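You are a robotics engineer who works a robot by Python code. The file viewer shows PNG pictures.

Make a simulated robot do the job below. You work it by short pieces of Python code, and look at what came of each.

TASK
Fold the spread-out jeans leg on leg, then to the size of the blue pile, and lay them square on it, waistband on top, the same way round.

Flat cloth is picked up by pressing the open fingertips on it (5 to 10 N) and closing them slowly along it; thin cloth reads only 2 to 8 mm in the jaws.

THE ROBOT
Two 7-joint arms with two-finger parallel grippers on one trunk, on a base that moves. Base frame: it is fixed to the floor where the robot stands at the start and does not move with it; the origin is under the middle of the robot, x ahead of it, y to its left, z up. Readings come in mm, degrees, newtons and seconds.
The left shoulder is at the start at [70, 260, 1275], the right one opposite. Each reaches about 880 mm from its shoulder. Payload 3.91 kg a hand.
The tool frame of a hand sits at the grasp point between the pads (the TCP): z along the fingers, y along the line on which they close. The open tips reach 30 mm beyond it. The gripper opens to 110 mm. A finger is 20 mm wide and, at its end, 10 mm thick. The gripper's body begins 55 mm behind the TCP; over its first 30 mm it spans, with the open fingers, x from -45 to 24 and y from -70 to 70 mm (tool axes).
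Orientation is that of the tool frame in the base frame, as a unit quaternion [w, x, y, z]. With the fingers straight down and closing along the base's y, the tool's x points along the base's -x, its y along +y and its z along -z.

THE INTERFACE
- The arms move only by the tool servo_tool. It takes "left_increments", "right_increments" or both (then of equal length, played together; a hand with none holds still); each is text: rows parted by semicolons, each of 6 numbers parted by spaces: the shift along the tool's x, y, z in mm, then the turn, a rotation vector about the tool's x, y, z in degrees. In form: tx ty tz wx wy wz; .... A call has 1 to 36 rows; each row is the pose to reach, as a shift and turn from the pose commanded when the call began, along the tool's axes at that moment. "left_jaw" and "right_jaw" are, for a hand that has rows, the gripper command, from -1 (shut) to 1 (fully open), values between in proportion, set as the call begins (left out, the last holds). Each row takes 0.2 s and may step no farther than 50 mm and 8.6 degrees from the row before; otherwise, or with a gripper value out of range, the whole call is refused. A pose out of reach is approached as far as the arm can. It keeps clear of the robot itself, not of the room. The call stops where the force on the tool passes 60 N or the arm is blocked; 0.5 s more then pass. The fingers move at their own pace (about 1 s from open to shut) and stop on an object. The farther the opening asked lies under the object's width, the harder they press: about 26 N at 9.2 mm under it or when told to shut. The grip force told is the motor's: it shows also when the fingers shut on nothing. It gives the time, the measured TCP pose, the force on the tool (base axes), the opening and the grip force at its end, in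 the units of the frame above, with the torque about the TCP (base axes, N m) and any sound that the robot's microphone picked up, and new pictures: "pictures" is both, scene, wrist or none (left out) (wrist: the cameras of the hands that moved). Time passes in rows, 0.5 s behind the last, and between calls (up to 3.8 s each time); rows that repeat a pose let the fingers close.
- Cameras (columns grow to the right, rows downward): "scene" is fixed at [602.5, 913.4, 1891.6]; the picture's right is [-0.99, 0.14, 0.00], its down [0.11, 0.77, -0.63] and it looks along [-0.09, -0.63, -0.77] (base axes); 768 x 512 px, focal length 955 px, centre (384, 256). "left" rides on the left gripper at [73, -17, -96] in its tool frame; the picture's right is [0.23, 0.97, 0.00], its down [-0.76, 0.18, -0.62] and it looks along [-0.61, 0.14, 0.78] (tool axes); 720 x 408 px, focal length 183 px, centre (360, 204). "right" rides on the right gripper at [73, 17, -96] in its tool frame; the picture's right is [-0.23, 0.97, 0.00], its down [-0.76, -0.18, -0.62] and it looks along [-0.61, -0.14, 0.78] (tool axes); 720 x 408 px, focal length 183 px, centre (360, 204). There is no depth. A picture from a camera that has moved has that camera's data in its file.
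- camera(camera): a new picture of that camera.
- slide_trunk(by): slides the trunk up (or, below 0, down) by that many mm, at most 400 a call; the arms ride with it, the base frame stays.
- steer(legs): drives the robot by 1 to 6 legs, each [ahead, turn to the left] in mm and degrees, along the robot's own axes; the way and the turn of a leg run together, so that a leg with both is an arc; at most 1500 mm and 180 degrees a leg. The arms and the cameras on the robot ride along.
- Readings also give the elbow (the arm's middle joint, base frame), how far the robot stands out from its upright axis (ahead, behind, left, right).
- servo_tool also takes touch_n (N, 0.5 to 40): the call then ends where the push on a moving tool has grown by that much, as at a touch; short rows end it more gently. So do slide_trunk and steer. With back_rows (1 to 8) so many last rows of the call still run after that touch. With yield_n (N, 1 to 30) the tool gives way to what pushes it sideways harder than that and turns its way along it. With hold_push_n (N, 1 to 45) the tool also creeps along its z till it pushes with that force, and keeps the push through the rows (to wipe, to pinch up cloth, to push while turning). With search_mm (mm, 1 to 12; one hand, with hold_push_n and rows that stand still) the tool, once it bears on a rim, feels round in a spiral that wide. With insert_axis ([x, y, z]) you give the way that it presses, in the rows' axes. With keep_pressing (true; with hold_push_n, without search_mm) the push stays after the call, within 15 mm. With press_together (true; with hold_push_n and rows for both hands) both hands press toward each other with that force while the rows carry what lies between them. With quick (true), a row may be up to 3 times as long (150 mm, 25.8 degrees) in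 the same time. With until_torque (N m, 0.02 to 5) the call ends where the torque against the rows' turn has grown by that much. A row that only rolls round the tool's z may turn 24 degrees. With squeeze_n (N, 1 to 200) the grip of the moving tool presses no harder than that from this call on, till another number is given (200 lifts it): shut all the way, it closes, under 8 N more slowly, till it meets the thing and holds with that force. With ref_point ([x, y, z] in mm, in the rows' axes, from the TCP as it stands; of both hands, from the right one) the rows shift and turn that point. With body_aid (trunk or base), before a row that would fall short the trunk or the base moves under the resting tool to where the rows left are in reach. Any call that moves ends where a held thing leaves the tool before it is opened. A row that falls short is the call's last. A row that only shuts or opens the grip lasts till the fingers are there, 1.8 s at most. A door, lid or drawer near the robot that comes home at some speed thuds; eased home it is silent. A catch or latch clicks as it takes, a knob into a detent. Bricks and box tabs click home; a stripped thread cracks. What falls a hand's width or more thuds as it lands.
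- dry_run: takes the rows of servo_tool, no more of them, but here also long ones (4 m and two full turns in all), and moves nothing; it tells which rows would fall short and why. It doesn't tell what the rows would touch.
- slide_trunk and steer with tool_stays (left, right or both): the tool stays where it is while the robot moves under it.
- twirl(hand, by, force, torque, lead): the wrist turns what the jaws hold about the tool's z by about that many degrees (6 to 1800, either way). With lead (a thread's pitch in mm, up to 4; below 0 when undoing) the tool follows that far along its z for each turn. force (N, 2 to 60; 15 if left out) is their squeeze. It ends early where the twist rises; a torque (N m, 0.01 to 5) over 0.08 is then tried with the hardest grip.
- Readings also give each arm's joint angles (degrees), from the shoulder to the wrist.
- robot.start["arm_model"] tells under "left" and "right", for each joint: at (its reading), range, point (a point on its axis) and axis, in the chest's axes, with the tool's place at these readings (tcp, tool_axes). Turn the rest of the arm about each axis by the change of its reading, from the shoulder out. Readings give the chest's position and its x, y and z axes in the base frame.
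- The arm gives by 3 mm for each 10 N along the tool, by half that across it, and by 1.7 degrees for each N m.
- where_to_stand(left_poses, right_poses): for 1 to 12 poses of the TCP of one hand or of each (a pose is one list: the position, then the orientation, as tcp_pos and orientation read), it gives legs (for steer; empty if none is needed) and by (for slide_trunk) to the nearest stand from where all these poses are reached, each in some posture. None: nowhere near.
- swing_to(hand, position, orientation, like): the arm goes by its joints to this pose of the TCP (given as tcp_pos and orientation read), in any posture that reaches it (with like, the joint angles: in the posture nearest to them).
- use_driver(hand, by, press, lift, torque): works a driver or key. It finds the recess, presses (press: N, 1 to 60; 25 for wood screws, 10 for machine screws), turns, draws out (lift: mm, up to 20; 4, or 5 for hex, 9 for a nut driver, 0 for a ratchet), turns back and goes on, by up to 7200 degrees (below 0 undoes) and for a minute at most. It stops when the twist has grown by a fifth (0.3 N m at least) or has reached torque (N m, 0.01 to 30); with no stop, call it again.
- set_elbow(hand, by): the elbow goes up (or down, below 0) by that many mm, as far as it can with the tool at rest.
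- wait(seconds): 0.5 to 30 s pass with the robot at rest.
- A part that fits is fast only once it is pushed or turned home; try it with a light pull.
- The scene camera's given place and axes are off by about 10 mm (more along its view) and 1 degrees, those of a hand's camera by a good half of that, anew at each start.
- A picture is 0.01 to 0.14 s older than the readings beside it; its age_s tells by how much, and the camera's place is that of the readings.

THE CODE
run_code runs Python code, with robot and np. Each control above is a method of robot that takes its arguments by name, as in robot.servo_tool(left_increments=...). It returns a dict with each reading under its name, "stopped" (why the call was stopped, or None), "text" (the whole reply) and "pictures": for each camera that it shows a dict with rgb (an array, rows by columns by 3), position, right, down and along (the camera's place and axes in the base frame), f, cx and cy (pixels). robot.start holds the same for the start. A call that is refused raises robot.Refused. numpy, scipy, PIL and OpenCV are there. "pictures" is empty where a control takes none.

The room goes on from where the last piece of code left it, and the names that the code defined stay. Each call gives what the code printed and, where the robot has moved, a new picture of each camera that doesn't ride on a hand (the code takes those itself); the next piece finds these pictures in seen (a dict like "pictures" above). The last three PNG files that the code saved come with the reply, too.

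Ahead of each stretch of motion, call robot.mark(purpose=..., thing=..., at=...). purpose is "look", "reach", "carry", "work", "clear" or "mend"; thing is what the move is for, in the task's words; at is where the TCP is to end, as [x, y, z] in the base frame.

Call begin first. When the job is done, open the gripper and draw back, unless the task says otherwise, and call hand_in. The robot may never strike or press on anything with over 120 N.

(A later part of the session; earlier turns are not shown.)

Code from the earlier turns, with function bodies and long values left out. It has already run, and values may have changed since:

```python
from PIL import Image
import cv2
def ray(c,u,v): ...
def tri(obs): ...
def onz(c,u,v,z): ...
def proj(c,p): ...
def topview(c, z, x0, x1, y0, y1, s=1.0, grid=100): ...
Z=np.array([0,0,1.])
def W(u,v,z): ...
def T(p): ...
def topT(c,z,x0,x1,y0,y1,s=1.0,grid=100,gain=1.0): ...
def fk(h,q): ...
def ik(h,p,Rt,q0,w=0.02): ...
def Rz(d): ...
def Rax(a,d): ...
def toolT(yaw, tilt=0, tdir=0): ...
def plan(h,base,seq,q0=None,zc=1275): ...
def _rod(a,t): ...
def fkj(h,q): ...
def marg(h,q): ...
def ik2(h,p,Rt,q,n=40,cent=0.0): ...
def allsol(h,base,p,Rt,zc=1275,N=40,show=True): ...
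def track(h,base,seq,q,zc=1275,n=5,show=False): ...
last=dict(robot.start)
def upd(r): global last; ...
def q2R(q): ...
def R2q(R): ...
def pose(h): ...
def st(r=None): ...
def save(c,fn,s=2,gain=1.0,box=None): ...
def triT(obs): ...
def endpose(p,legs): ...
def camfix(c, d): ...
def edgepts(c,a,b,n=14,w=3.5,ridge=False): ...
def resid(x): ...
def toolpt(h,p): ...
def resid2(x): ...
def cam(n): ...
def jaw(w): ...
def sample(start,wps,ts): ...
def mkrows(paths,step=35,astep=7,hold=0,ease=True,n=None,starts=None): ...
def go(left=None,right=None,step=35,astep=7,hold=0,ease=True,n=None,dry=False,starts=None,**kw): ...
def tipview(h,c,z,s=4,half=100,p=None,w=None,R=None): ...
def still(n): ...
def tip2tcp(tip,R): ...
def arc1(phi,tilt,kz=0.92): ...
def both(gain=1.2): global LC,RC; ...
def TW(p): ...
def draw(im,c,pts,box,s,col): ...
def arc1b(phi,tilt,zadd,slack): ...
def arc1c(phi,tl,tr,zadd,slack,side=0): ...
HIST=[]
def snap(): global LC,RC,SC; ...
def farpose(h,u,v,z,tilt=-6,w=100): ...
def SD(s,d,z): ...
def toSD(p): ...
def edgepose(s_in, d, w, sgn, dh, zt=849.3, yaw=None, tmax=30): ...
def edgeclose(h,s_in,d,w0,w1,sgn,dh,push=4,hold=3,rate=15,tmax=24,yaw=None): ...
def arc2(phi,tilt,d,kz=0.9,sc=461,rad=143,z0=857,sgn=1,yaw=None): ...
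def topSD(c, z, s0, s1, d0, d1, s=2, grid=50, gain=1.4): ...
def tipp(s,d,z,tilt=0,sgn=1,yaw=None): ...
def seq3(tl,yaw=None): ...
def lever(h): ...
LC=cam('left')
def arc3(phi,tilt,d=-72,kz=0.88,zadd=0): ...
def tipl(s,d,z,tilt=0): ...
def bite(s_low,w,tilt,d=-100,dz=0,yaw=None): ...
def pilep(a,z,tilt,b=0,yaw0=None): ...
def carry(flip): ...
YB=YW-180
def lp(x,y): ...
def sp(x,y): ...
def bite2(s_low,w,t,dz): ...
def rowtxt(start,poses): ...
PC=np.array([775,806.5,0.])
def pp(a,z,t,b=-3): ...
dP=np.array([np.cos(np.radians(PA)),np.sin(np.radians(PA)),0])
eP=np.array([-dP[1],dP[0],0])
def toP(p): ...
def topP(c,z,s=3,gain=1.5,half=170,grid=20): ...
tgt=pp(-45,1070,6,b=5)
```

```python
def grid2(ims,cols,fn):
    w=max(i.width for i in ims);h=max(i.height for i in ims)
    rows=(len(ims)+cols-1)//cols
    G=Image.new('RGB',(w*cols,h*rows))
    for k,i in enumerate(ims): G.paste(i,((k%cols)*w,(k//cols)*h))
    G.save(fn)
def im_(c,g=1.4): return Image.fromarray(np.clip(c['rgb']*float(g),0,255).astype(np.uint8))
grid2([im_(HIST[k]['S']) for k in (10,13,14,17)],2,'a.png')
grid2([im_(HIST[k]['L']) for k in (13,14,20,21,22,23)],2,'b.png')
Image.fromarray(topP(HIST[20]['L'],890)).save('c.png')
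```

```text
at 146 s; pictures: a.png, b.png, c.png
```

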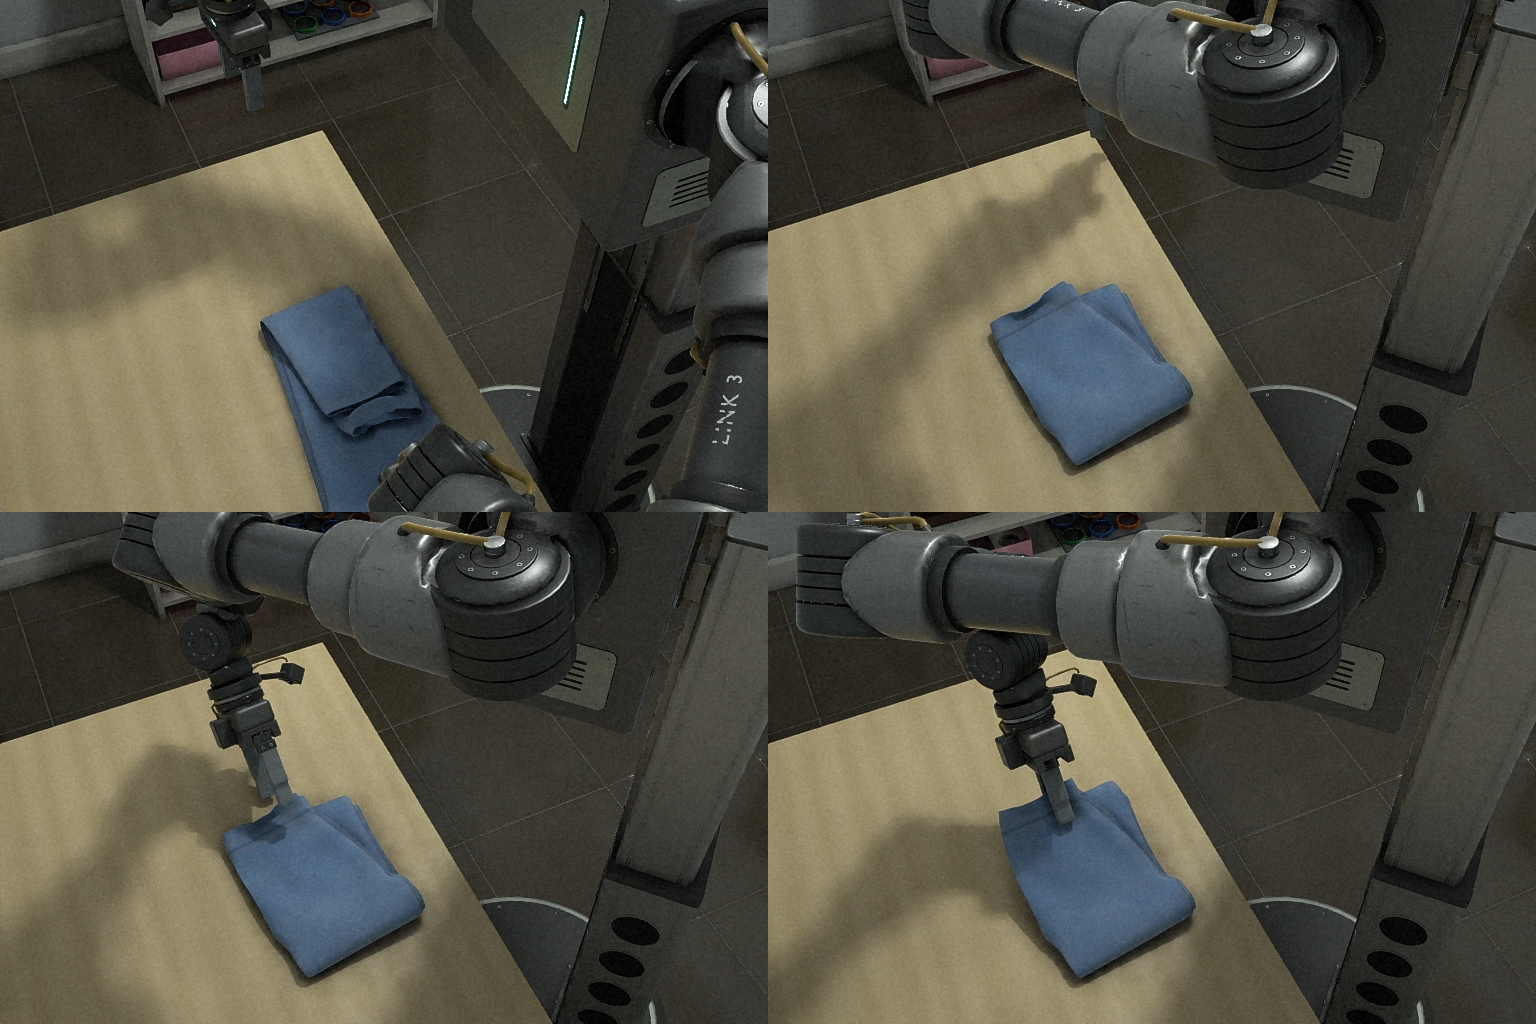

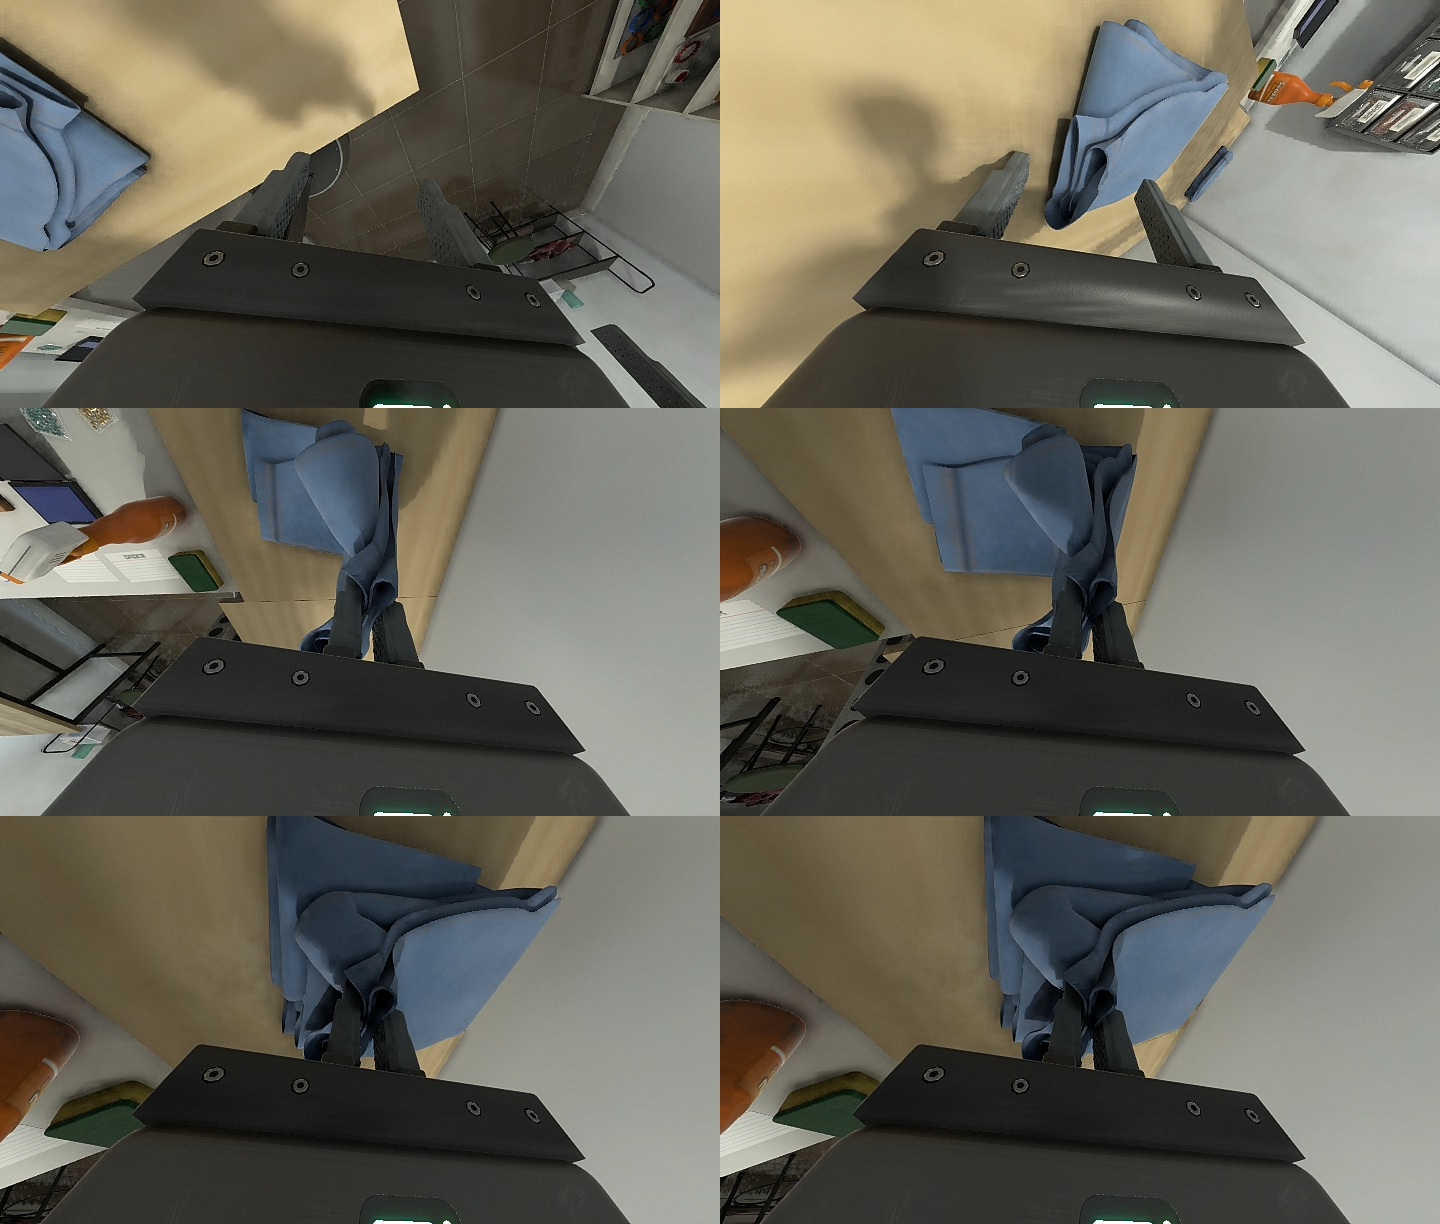

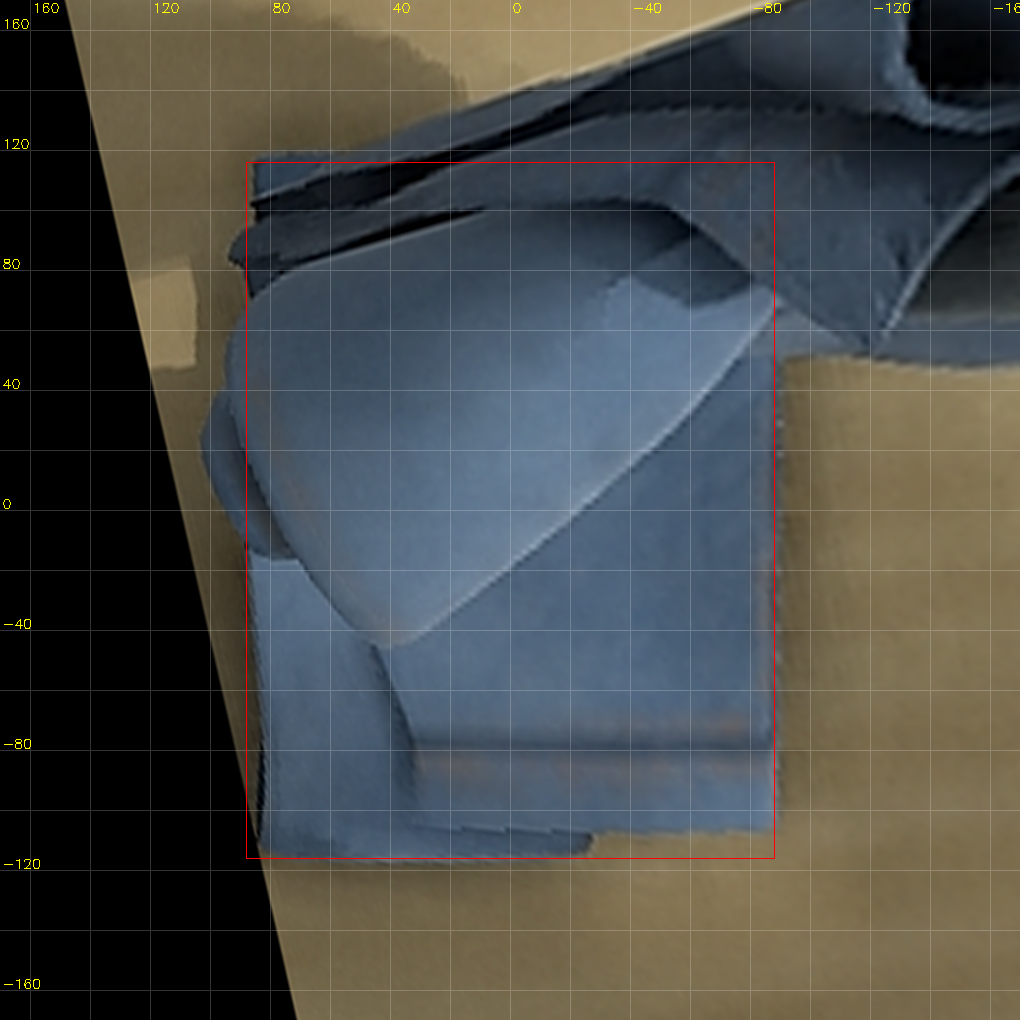

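```python
def zoom(c,box,s,fn,g=1.6,grid=10):
    im=Image.fromarray(np.clip(c['rgb']*float(g),0,255).astype(np.uint8)).crop(box)
    im=np.array(im.resize((im.width*s,im.height*s),Image.BICUBIC))
    for x in range((box[0]//grid+1)*grid,box[2],grid):
        k=(x-box[0])*s
        cv2.line(im,(k,0),(k,8),(255,255,0),1)
        if x%20==0: cv2.putText(im,str(x),(k+2,20),0,0.4,(255,255,0),1)
    for y in range((box[1]//grid+1)*grid,box[3],grid):
        k=(y-box[1])*s
        cv2.line(im,(0,k),(8,k),(255,255,0),1)
        if y%20==0: cv2.putText(im,str(y),(10,k+4),0,0.4,(255,255,0),1)
    Image.fromarray(im).save(fn)
zoom(HIST[25]['L'],(300,0,600,240),5,'a.png',g=2.0)
zoom(HIST[26]['L'],(280,20,490,200),7,'b.png',g=1.8)
```

```text
at 146 s; pictures: a.png, b.png
```

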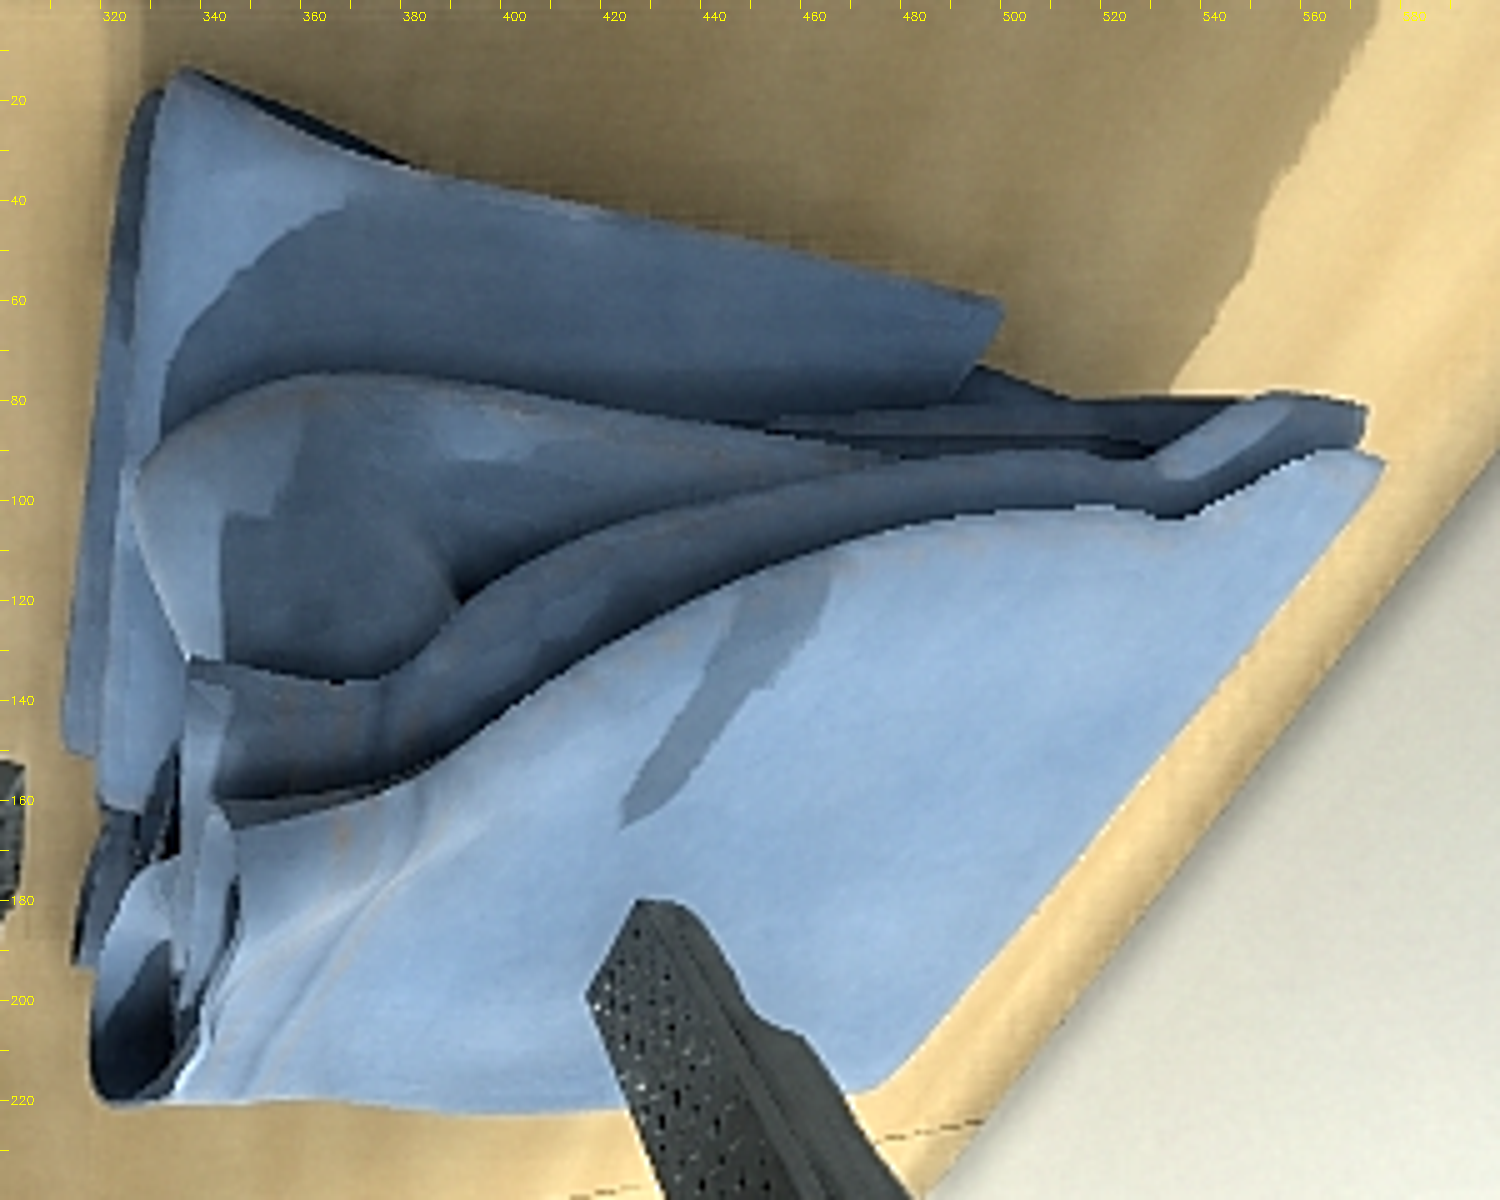

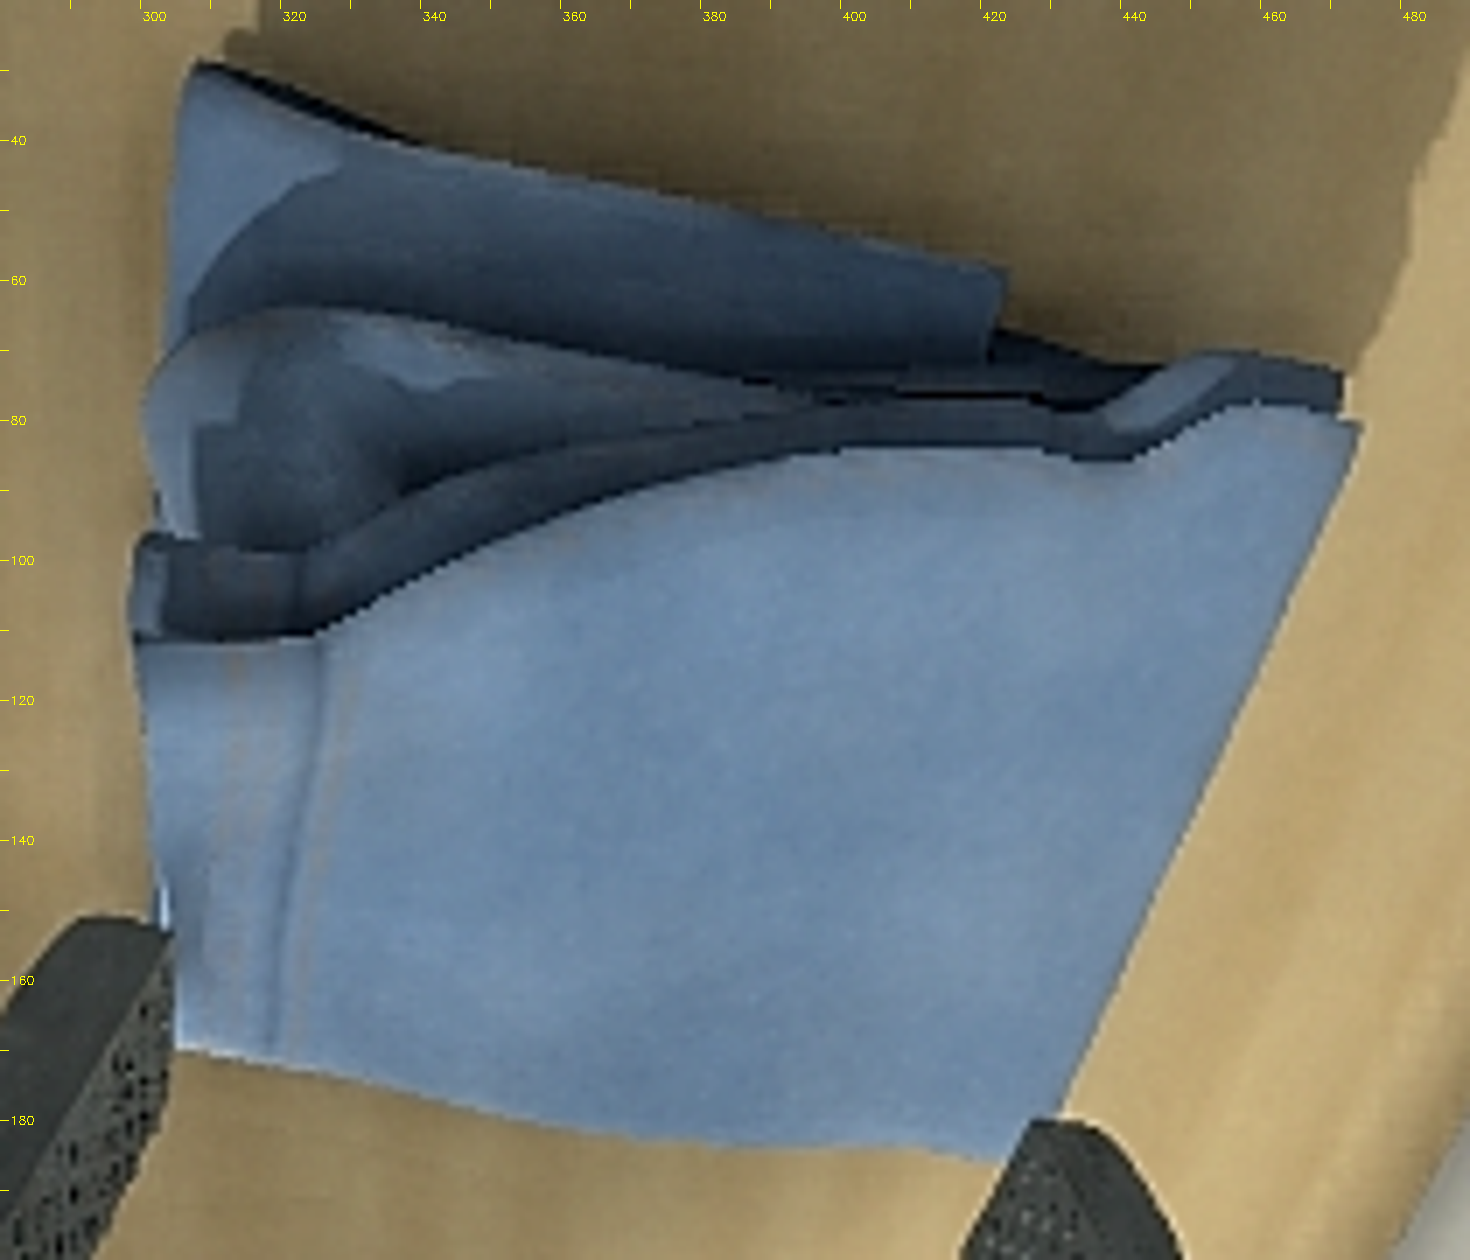

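```python
A=HIST[25]['L'];B=HIST[26]['L']
F={'pile near-left corner':((337,14),(308.5,29)),
'pile hem corner':((500,61),(424,59)),
'far-left top corner':((577,93),(474.5,81)),
'far-left 2nd corner':((573,81),(472,73.5)),
'notch':((534,104),(438,86)),
'wb top corner':((343,160),(299,112)),
'wb top line end':((384,155),(326,110.5)),
'wb 2nd corner':((338,131.5),(300,96.5)),
'wb 2nd line end':((376,136),(323,98.5)),
'leg fold corner':((327,96),(300.5,77)),
'leg dimple':((391.5,121),(337,91)),
'wb line right end':((347,220),(318.5,171)),
}
for k,(a,b) in F.items():
    p,e=triT([(A,*a),(B,*b)]);print(k,toP(p),np.round(e,1))
```

```text
pile near-left corner [-113.7   84.   884. ] [0.3 0.3]
pile hem corner [ 33.3  90.8 891. ] [0.3 0.3]
far-left top corner [ 90.1  83.8 931. ] [0.3 0.3]
far-left 2nd corner [ 86.4  91.2 923. ] [0.1 0.1]
notch [ 44.3  68.6 936. ] [0.6 0.6]
wb top corner [-110.2   12.1  962. ] [0.7 0.7]
wb top line end [-82.1  19.3 959. ] [0.2 0.2]
wb 2nd corner [-111.8   24.1  944. ] [0.4 0.4]
wb 2nd line end [-86.9  27.5 949. ] [0.7 0.7]
leg fold corner [-117.9   38.1  910. ] [0.3 0.3]
leg dimple [-72.4  35.8 935. ] [1.1 1.1]
wb line right end [-82.9 -79.2 924. ] [0.4 0.4]
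at 146 s; pictures: none, as the robot has not moved
```

```python
print(YB)
S=HIST[13]['S']
Image.fromarray(np.array(topT(S,875,480,780,-130,200,s=3,grid=20,gain=1.8))).save('a.png')
zoom(HIST[14]['L'],(300,0,540,240),5,'b.png',g=1.3)
zoom(HIST[23]['L'],(240,0,580,260),4,'c.png',g=2.0)
```

```text
4.5
at 146 s; pictures: a.png, b.png, c.png
```

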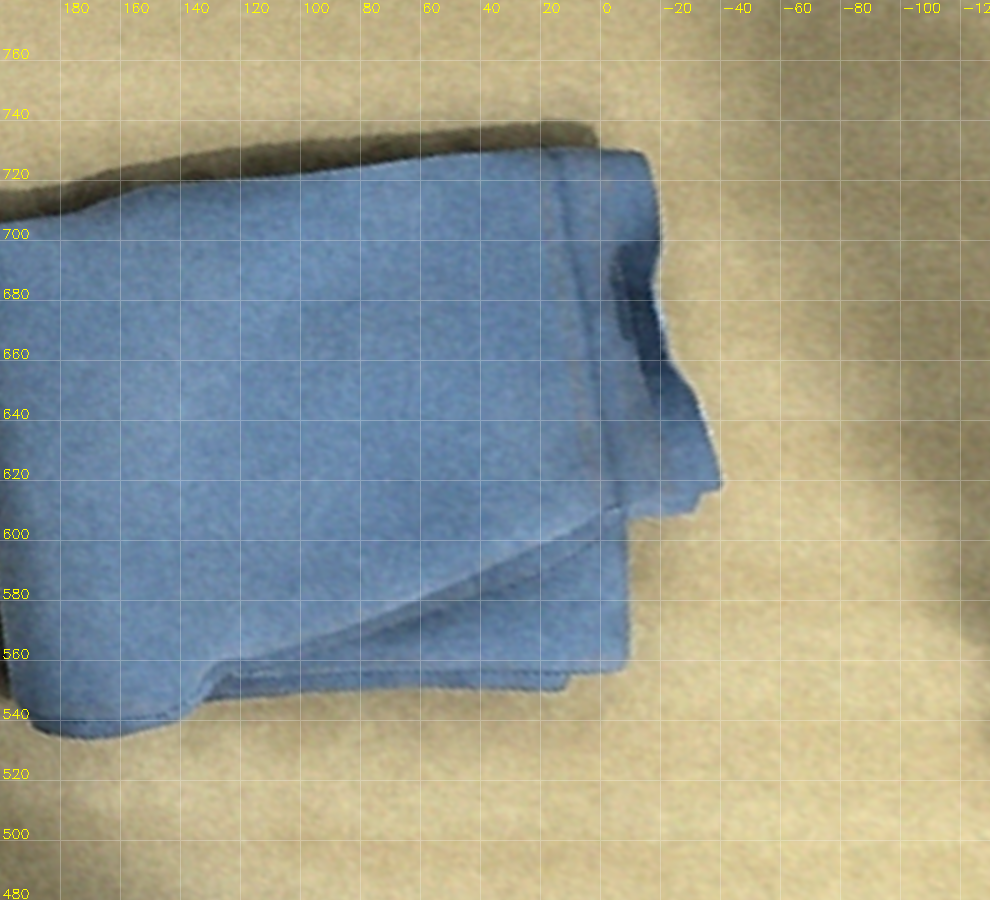

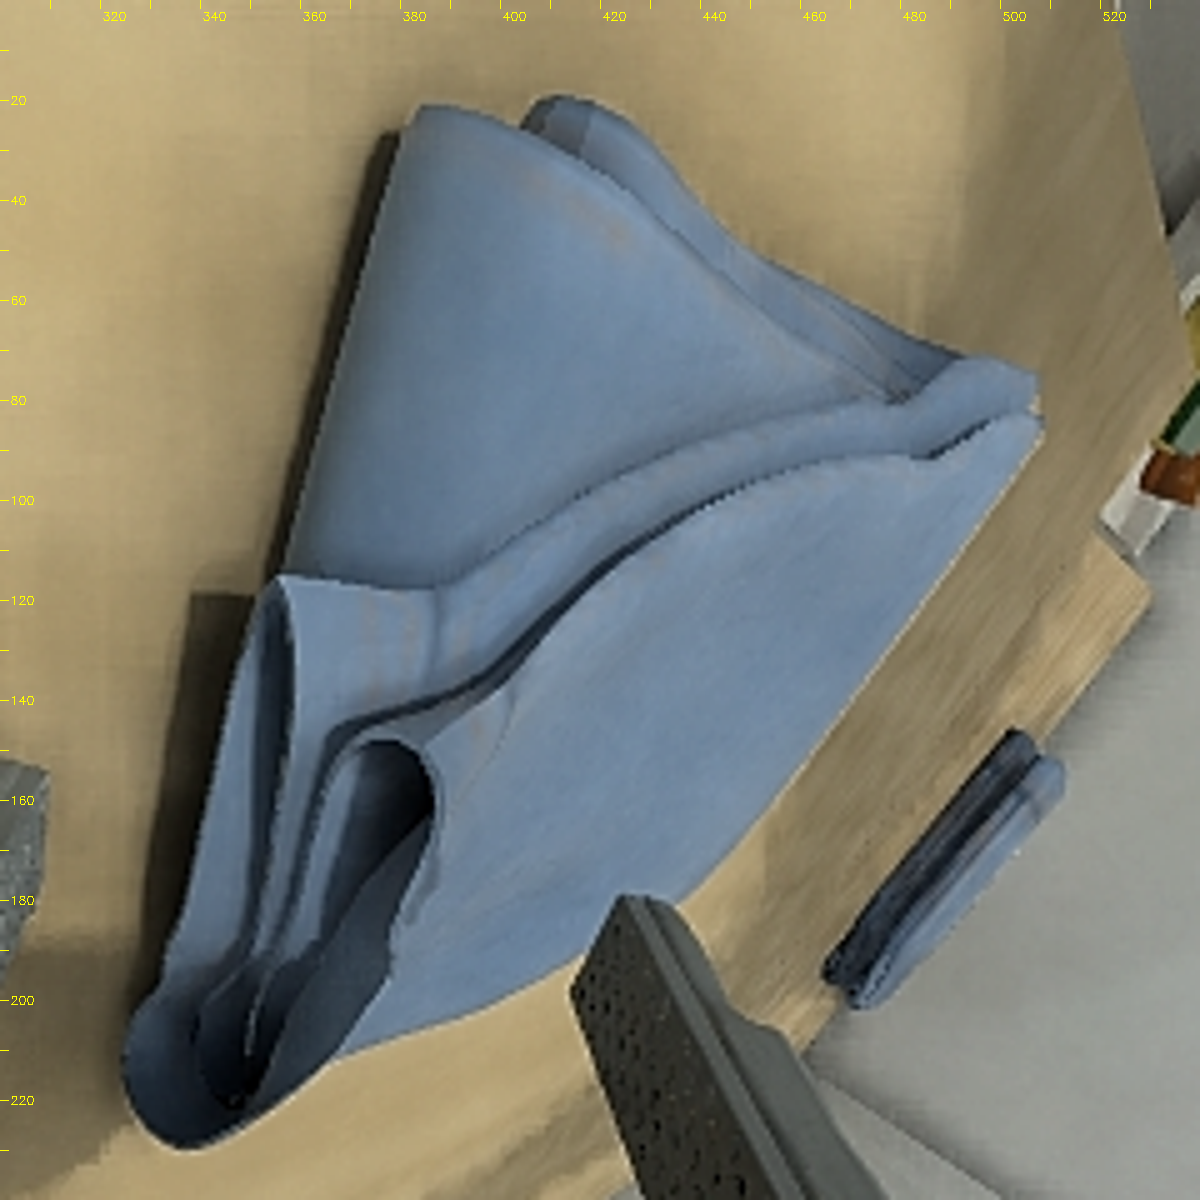

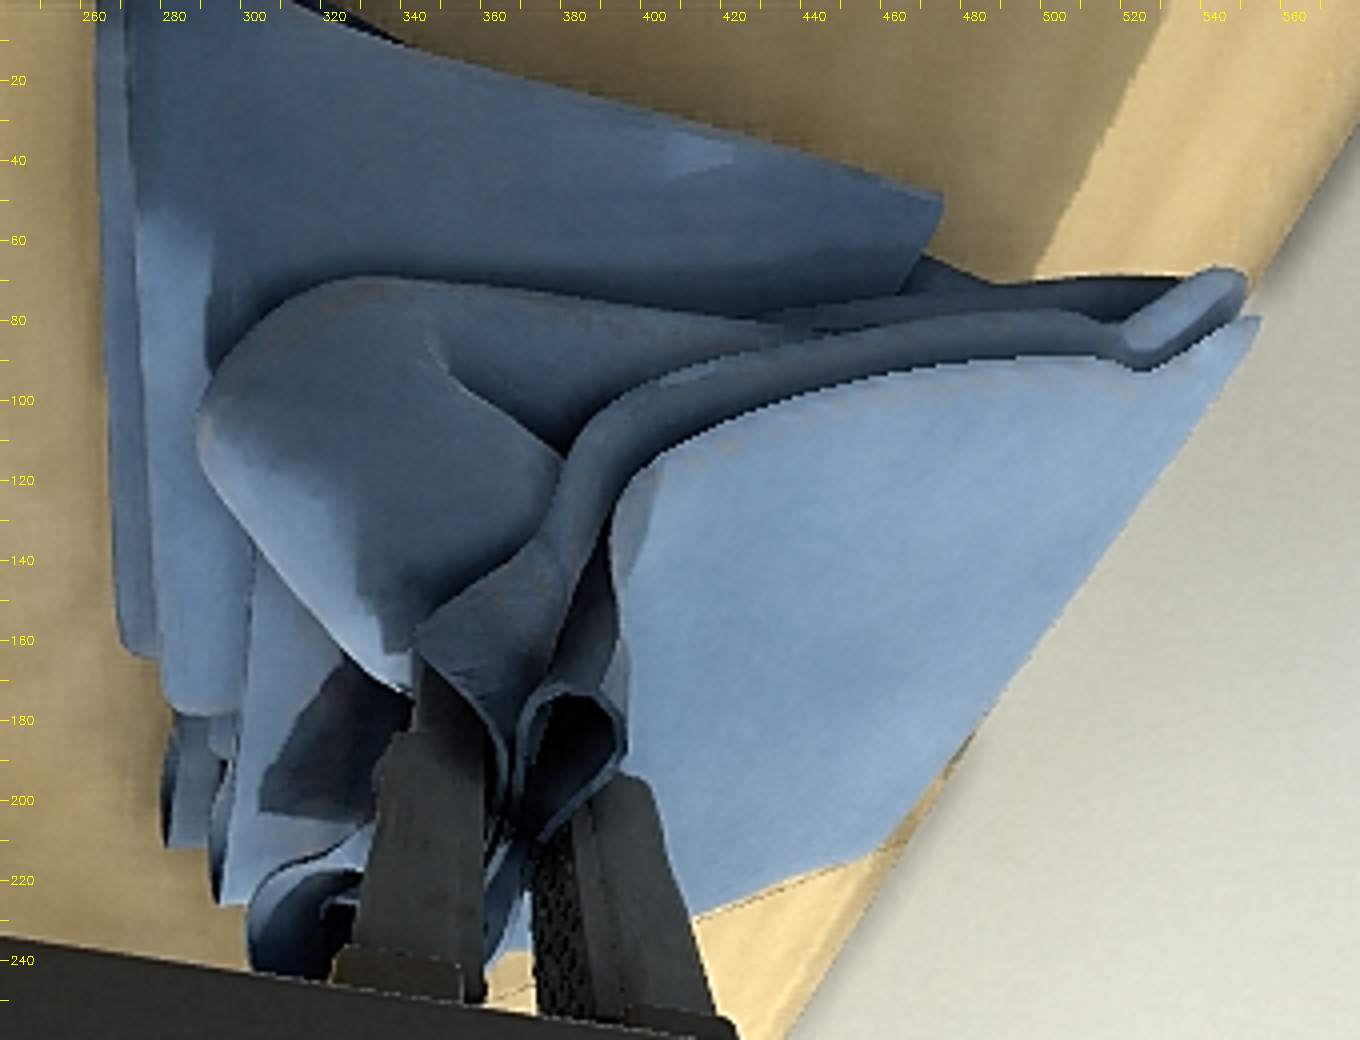

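```python
def pq(a,b,z,t=8,lean=8,dy=0):
    R0=pp(0,900,0)[1]
    R=Rax(np.cross([0,0,-1],eP),lean)@Rax(np.cross([0,0,-1],dP),t)@Rz(dy)@R0
    return (tip2tcp(PC+dP*a+eP*b+Z*z,R),R)
for args in [(-95,50,975,6,4),(-95,52,903,6,6),(-88,78,912,6,12)]:
    p,R=pq(*args)
    print(args,np.round(p),'z',np.round(R[:,2],2),'cam',np.round(p+R@np.array([73,-17,-96])),'box',np.round(p+R@np.array([110,-17,-115])),'wrist',np.round(p+R@np.array([0,0,-270])))
print({k:v for k,v in last.items() if 'elbow' in k} , last.keys())
r=go(left=[pq(-95,50,975,6,4),pq(-95,52,903,6,6),pq(-88,78,912,6,12)],dry=True)
p,e=triT([(HIST[23]['L'],290,110),(A,327,96),(B,300.5,77)]);print(toP(p),e)
save(HIST[21]['L'],'a.png',2,1.3)
```

```text
(-95, 50, 975, 6, 4) [ 689.  874. 1005.] z [ 0.12  0.05 -0.99] cam [ 677.  945. 1103.] box [ 683.  980. 1125.] wrist [ 658.  862. 1273.]
(-95, 52, 903, 6, 6) [690. 875. 933.] z [ 0.12  0.08 -0.99] cam [ 677.  942. 1033.] box [ 682.  977. 1056.] wrist [ 656.  854. 1200.]
(-88, 78, 912, 6, 12) [701. 896. 941.] z [ 0.15  0.18 -0.97] cam [ 686.  953. 1048.] box [ 691.  985. 1074.] wrist [ 662.  848. 1204.]
{'left_elbow': [255.0, 851.0, 1412.0], 'right_elbow': [712.0, -219.0, 1428.0]} dict_keys(['stopped', 'text', 'time_s', 'left_tcp_pos', 'left_orientation', 'left_wrist_force', 'left_moment', 'left_grip_width', 'left_grip_force', 'left_joint angles', 'left_elbow', 'right_tcp_pos', 'right_orientation', 'right_wrist_force', 'right_moment', 'right_grip_width', 'right_grip_force', 'right_joint angles', 'right_elbow', 'trunk travel left (down, up)', 'robot x, y, heading', 'stands out', 'chest position', 'chest axes', 'pictures', 'arm_model', "left joints allow a turn about the tool's z of", "right joints allow a turn about the tool's z of", 'left_mean force', 'right_mean force'])
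every row is in reach
[-116.2   39.5  926. ] [2.9, 3.2, 1.6]
at 146 s; pictures: scene, a.png
```

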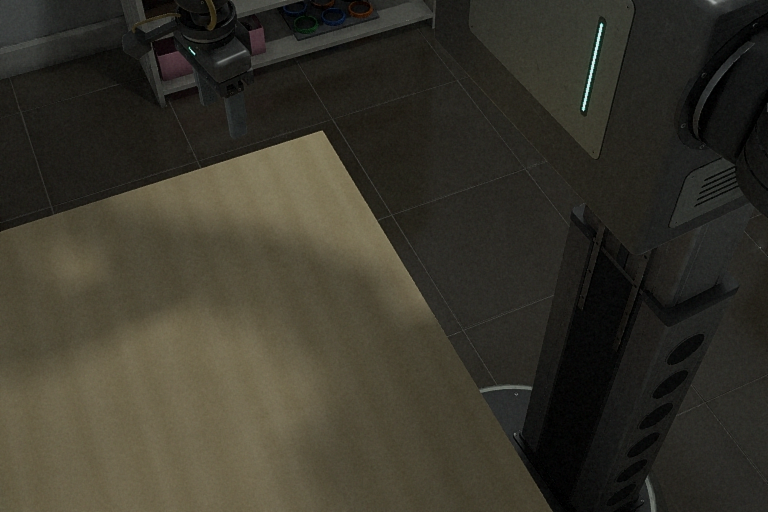

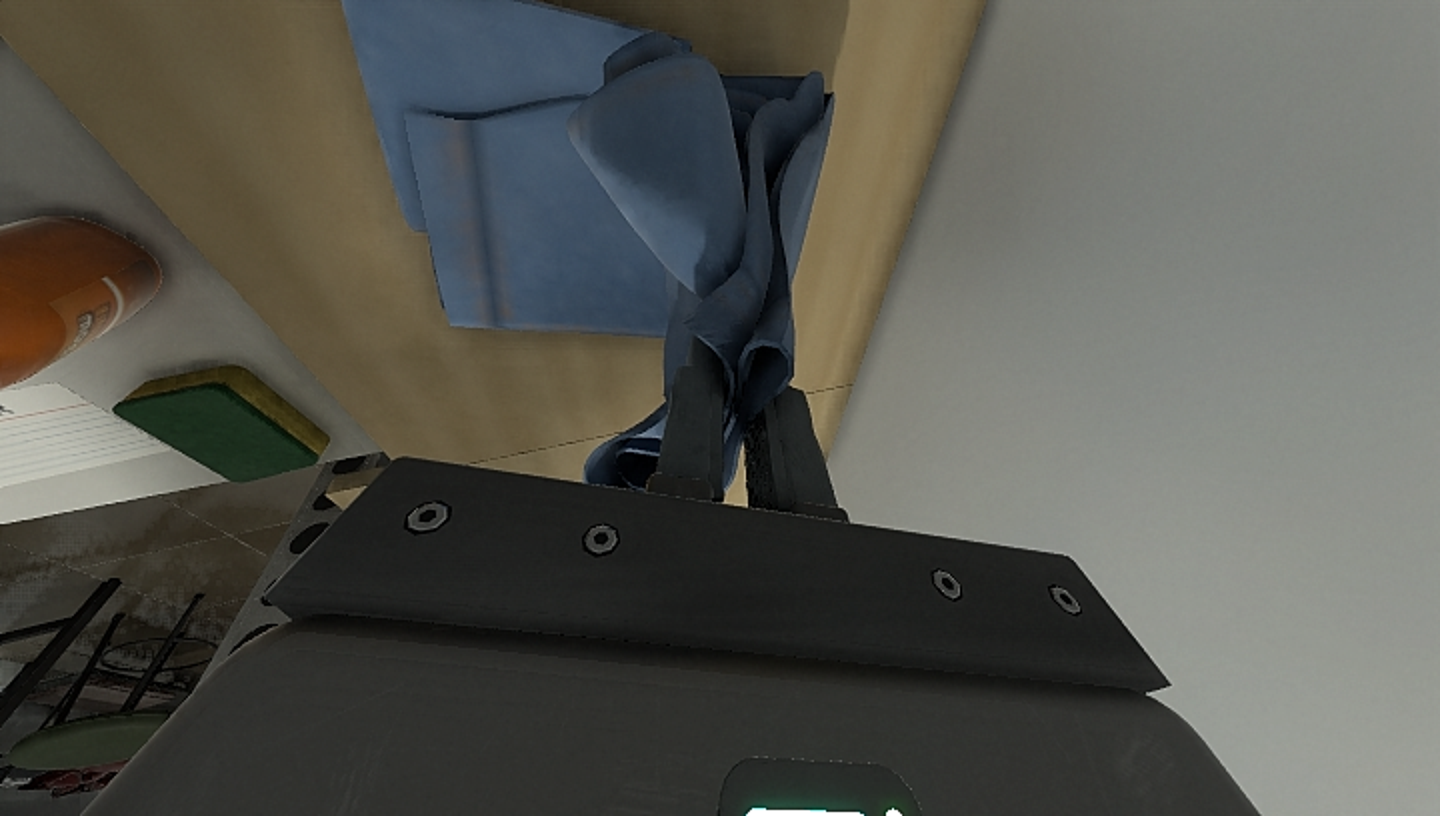

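```python
tgt=pq(-97,52,962,6,3)
robot.mark(purpose='mend',thing='arched corner of the folded jeans',at=[float(x) for x in TW(tgt[0])])
r=go(left=[tgt],step=30,left_jaw=jaw(62))
i=snap();C=LC
print(toP(T(LC['position'])), np.round(T(last['left_elbow'])))
save(LC,'l0.png',2,1.5)
zoom(C,(270,50,570,260),5,'a.png',g=2.0)
```

```text
stopped: None t 147.6
left T [688.  877.  991.4] z [ 0.11  0.02 -0.99] y [ 0.97 -0.22  0.1 ] F [ 0.3  0.  -0.5] w 62.2 gf 0.1 q [  80.   67. -114.   53.  -53.   16.  -24.]
right T [ 640.6 -192.4 1079.6] z [ 0.  0. -1.] y [ 0.2  -0.98 -0.  ] F [ 0.  -0.2  0. ] w 64.0 gf 0.1 q [ 101.   58. -122.  141.  -70.  -14.  -18.]
base [239.1, 207.8, 20.6] chest [237.2, 206.5, 1400.6]
[-128.9  113.6 1080.5] [ 480.  745. 1358.]
at 148 s; pictures: scene, l0.png, a.png
```

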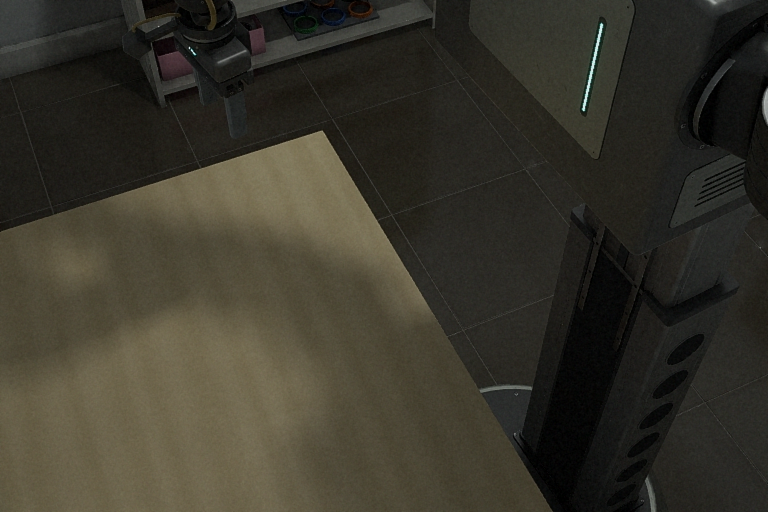

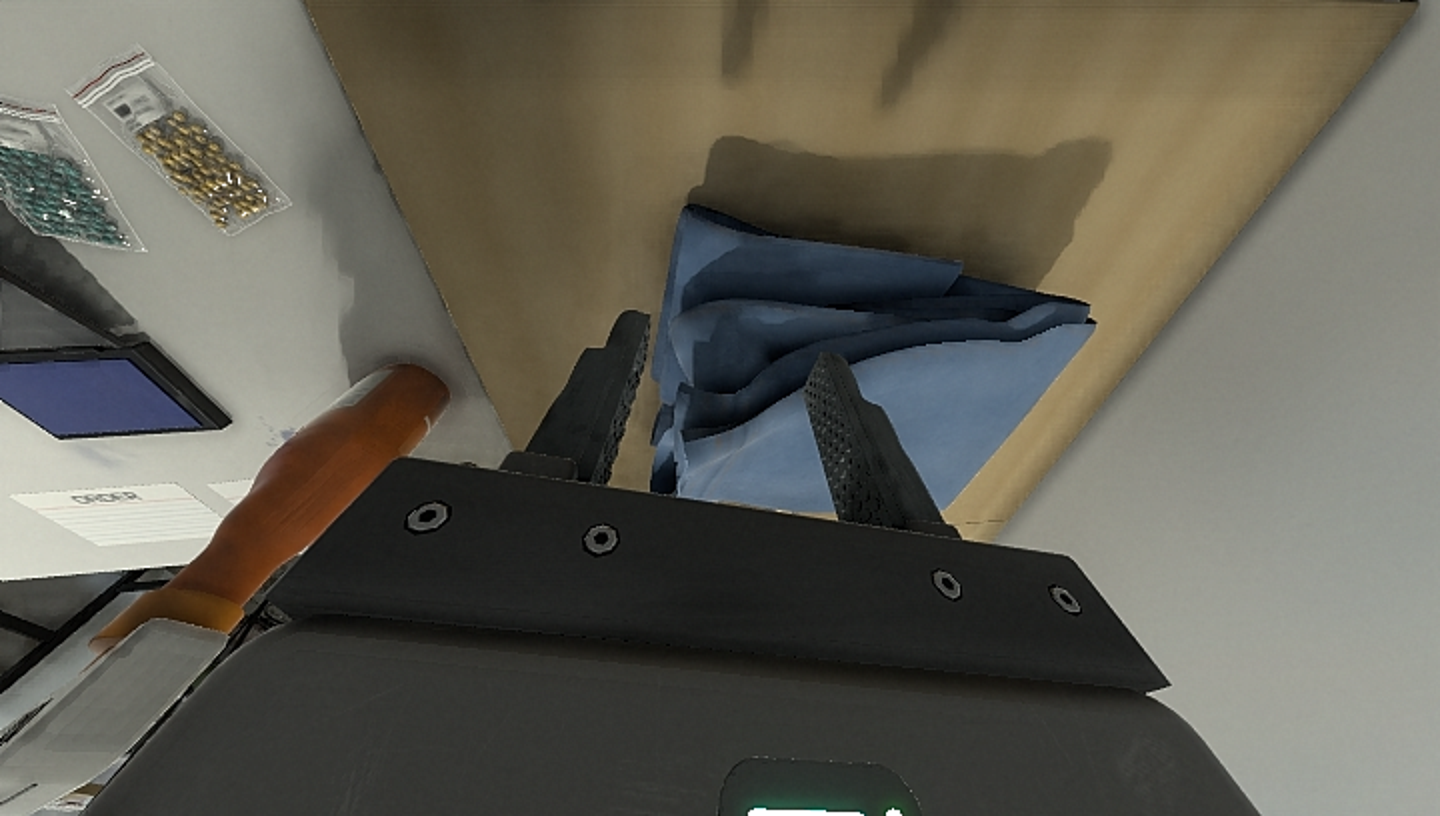

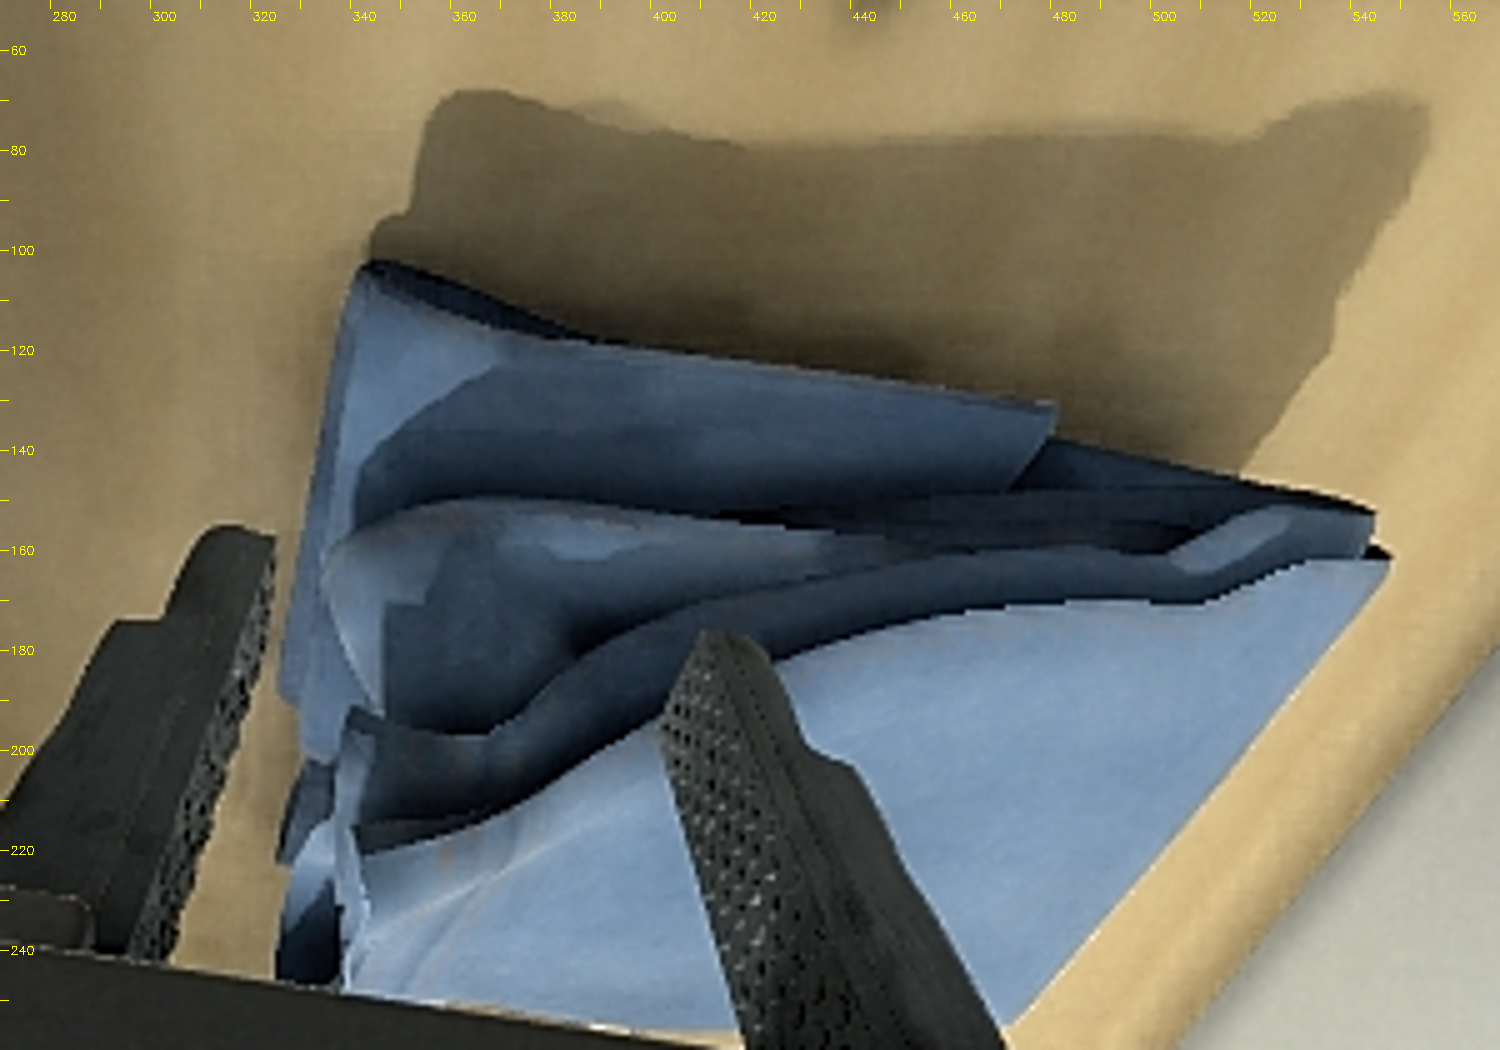

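```python
def curve3d(c1,pts1,c2,pts2):
    pts2=np.array(pts2,float)
    tt=np.linspace(0,len(pts2)-1,400);q=np.c_[np.interp(tt,range(len(pts2)),pts2[:,0]),np.interp(tt,range(len(pts2)),pts2[:,1])]
    for a in pts1:
        best=None
        for z in np.arange(860,1000,0.5):
            P=onz(c1,a[0],a[1],z);uv,_=proj(c2,P[None]);d=np.min(np.linalg.norm(q-uv[0],axis=1))
            if best is None or d<best[0]: best=(d,P)
        print('  ',a,toP(T(best[1])),round(best[0],1))
legA=[(327,96),(332,88),(345,79),(360,75),(372,74),(390,76),(410,80),(430,83),(450,86),(470,90)]
legC=[(335,166),(336,160),(341,156),(352,152),(364,149.5),(380,150),(400,152),(420,155),(440,157),(455,160)]
print('leg edge');curve3d(A,legA,C,legC)
hipA=[(338,131.5),(352,134),(366,136.5),(376,136),(385,129),(391,121),(405,111),(425,103),(450,97),(480,92),(510,90)]
hipC=[(340,191),(345,194),(356,196.5),(367,197),(375,192),(384,182),(395,175),(410,170),(430,165.5),(450,161.5),(480,159.5),(502,161)]
print('hip 2nd');curve3d(A,hipA,C,hipC)
F={'pile near-left corner':((337,14),(308.5,29),(343,103)),
'pile hem corner':((500,61),(424,59),(481.5,130.5)),
'far-left top corner':((577,93),(474.5,81),(548,162)),
'wb top corner':((343,160),(299,112),(341,215)),
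'wb 2nd corner':((338,131.5),(300,96.5),(340,191)),
'leg fold corner':((327,96),(300.5,77),(335,165)),
'leg dimple':((391.5,121),(337,91),(384,181)),
}
for k,(a,b,c) in F.items():
    p,e=triT([(A,*a),(B,*b),(C,*c)]);print(k,toP(p),np.round(e,1))
```

```text
leg edge
   (327, 96) [-116.5   35.6  899.5] 0.0
   (332, 88) [-114.8   43.3  910.5] 0.1
   (345, 79) [-107.5   51.1  916.5] 0.0
   (360, 75) [-97.5  55.5 915.5] 0.1
   (372, 74) [-89.3  57.8 916. ] 0.1
   (390, 76) [-75.5  59.4 915. ] 0.1
   (410, 80) [-58.4  60.3 913.5] 0.2
   (430, 83) [-42.9  62.  916.5] 0.0
   (450, 86) [-25.4  63.6 917.5] 0.2
   (470, 90) [ -7.4  64.8 919.5] 0.1
hip 2nd
   (338, 131.5) [-111.    22.6  938.5] 0.0
   (352, 134) [-103.2   25.2  947. ] 0.1
   (366, 136.5) [-93.3  25.  947. ] 0.1
   (376, 136) [-85.5  25.7 945. ] 0.0
   (385, 129) [-78.7  30.2 941. ] 0.0
   (391, 121) [-76.1  36.1 941. ] 0.1
   (405, 111) [-61.1  41.7 927.5] 0.0
   (425, 103) [-47.   49.7 927. ] 0.1
   (450, 97) [-26.3  57.2 924.5] 0.0
   (480, 92) [6.00e-01 6.54e+01 9.22e+02] 0.1
   (510, 90) [ 25.   72.2 925. ] 0.0
pile near-left corner [-114.9   84.8  877. ] [2.1 0.2 2.3]
pile hem corner [ 34.  92. 889.] [0.8 0.3 0.8]
far-left top corner [ 90.1  83.8 930. ] [0.4 0.4 0.5]
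wb top corner [-110.2   12.1  961. ] [0.5 1.  0.5]
wb 2nd corner [-111.8   24.1  941. ] [0.5 0.9 0.7]
leg fold corner [-117.9   38.1  917. ] [0.7 1.3 1. ]
leg dimple [-72.4  35.8 933. ] [1.6 0.9 0.9]
at 148 s; pictures: none, as the robot has not moved
```

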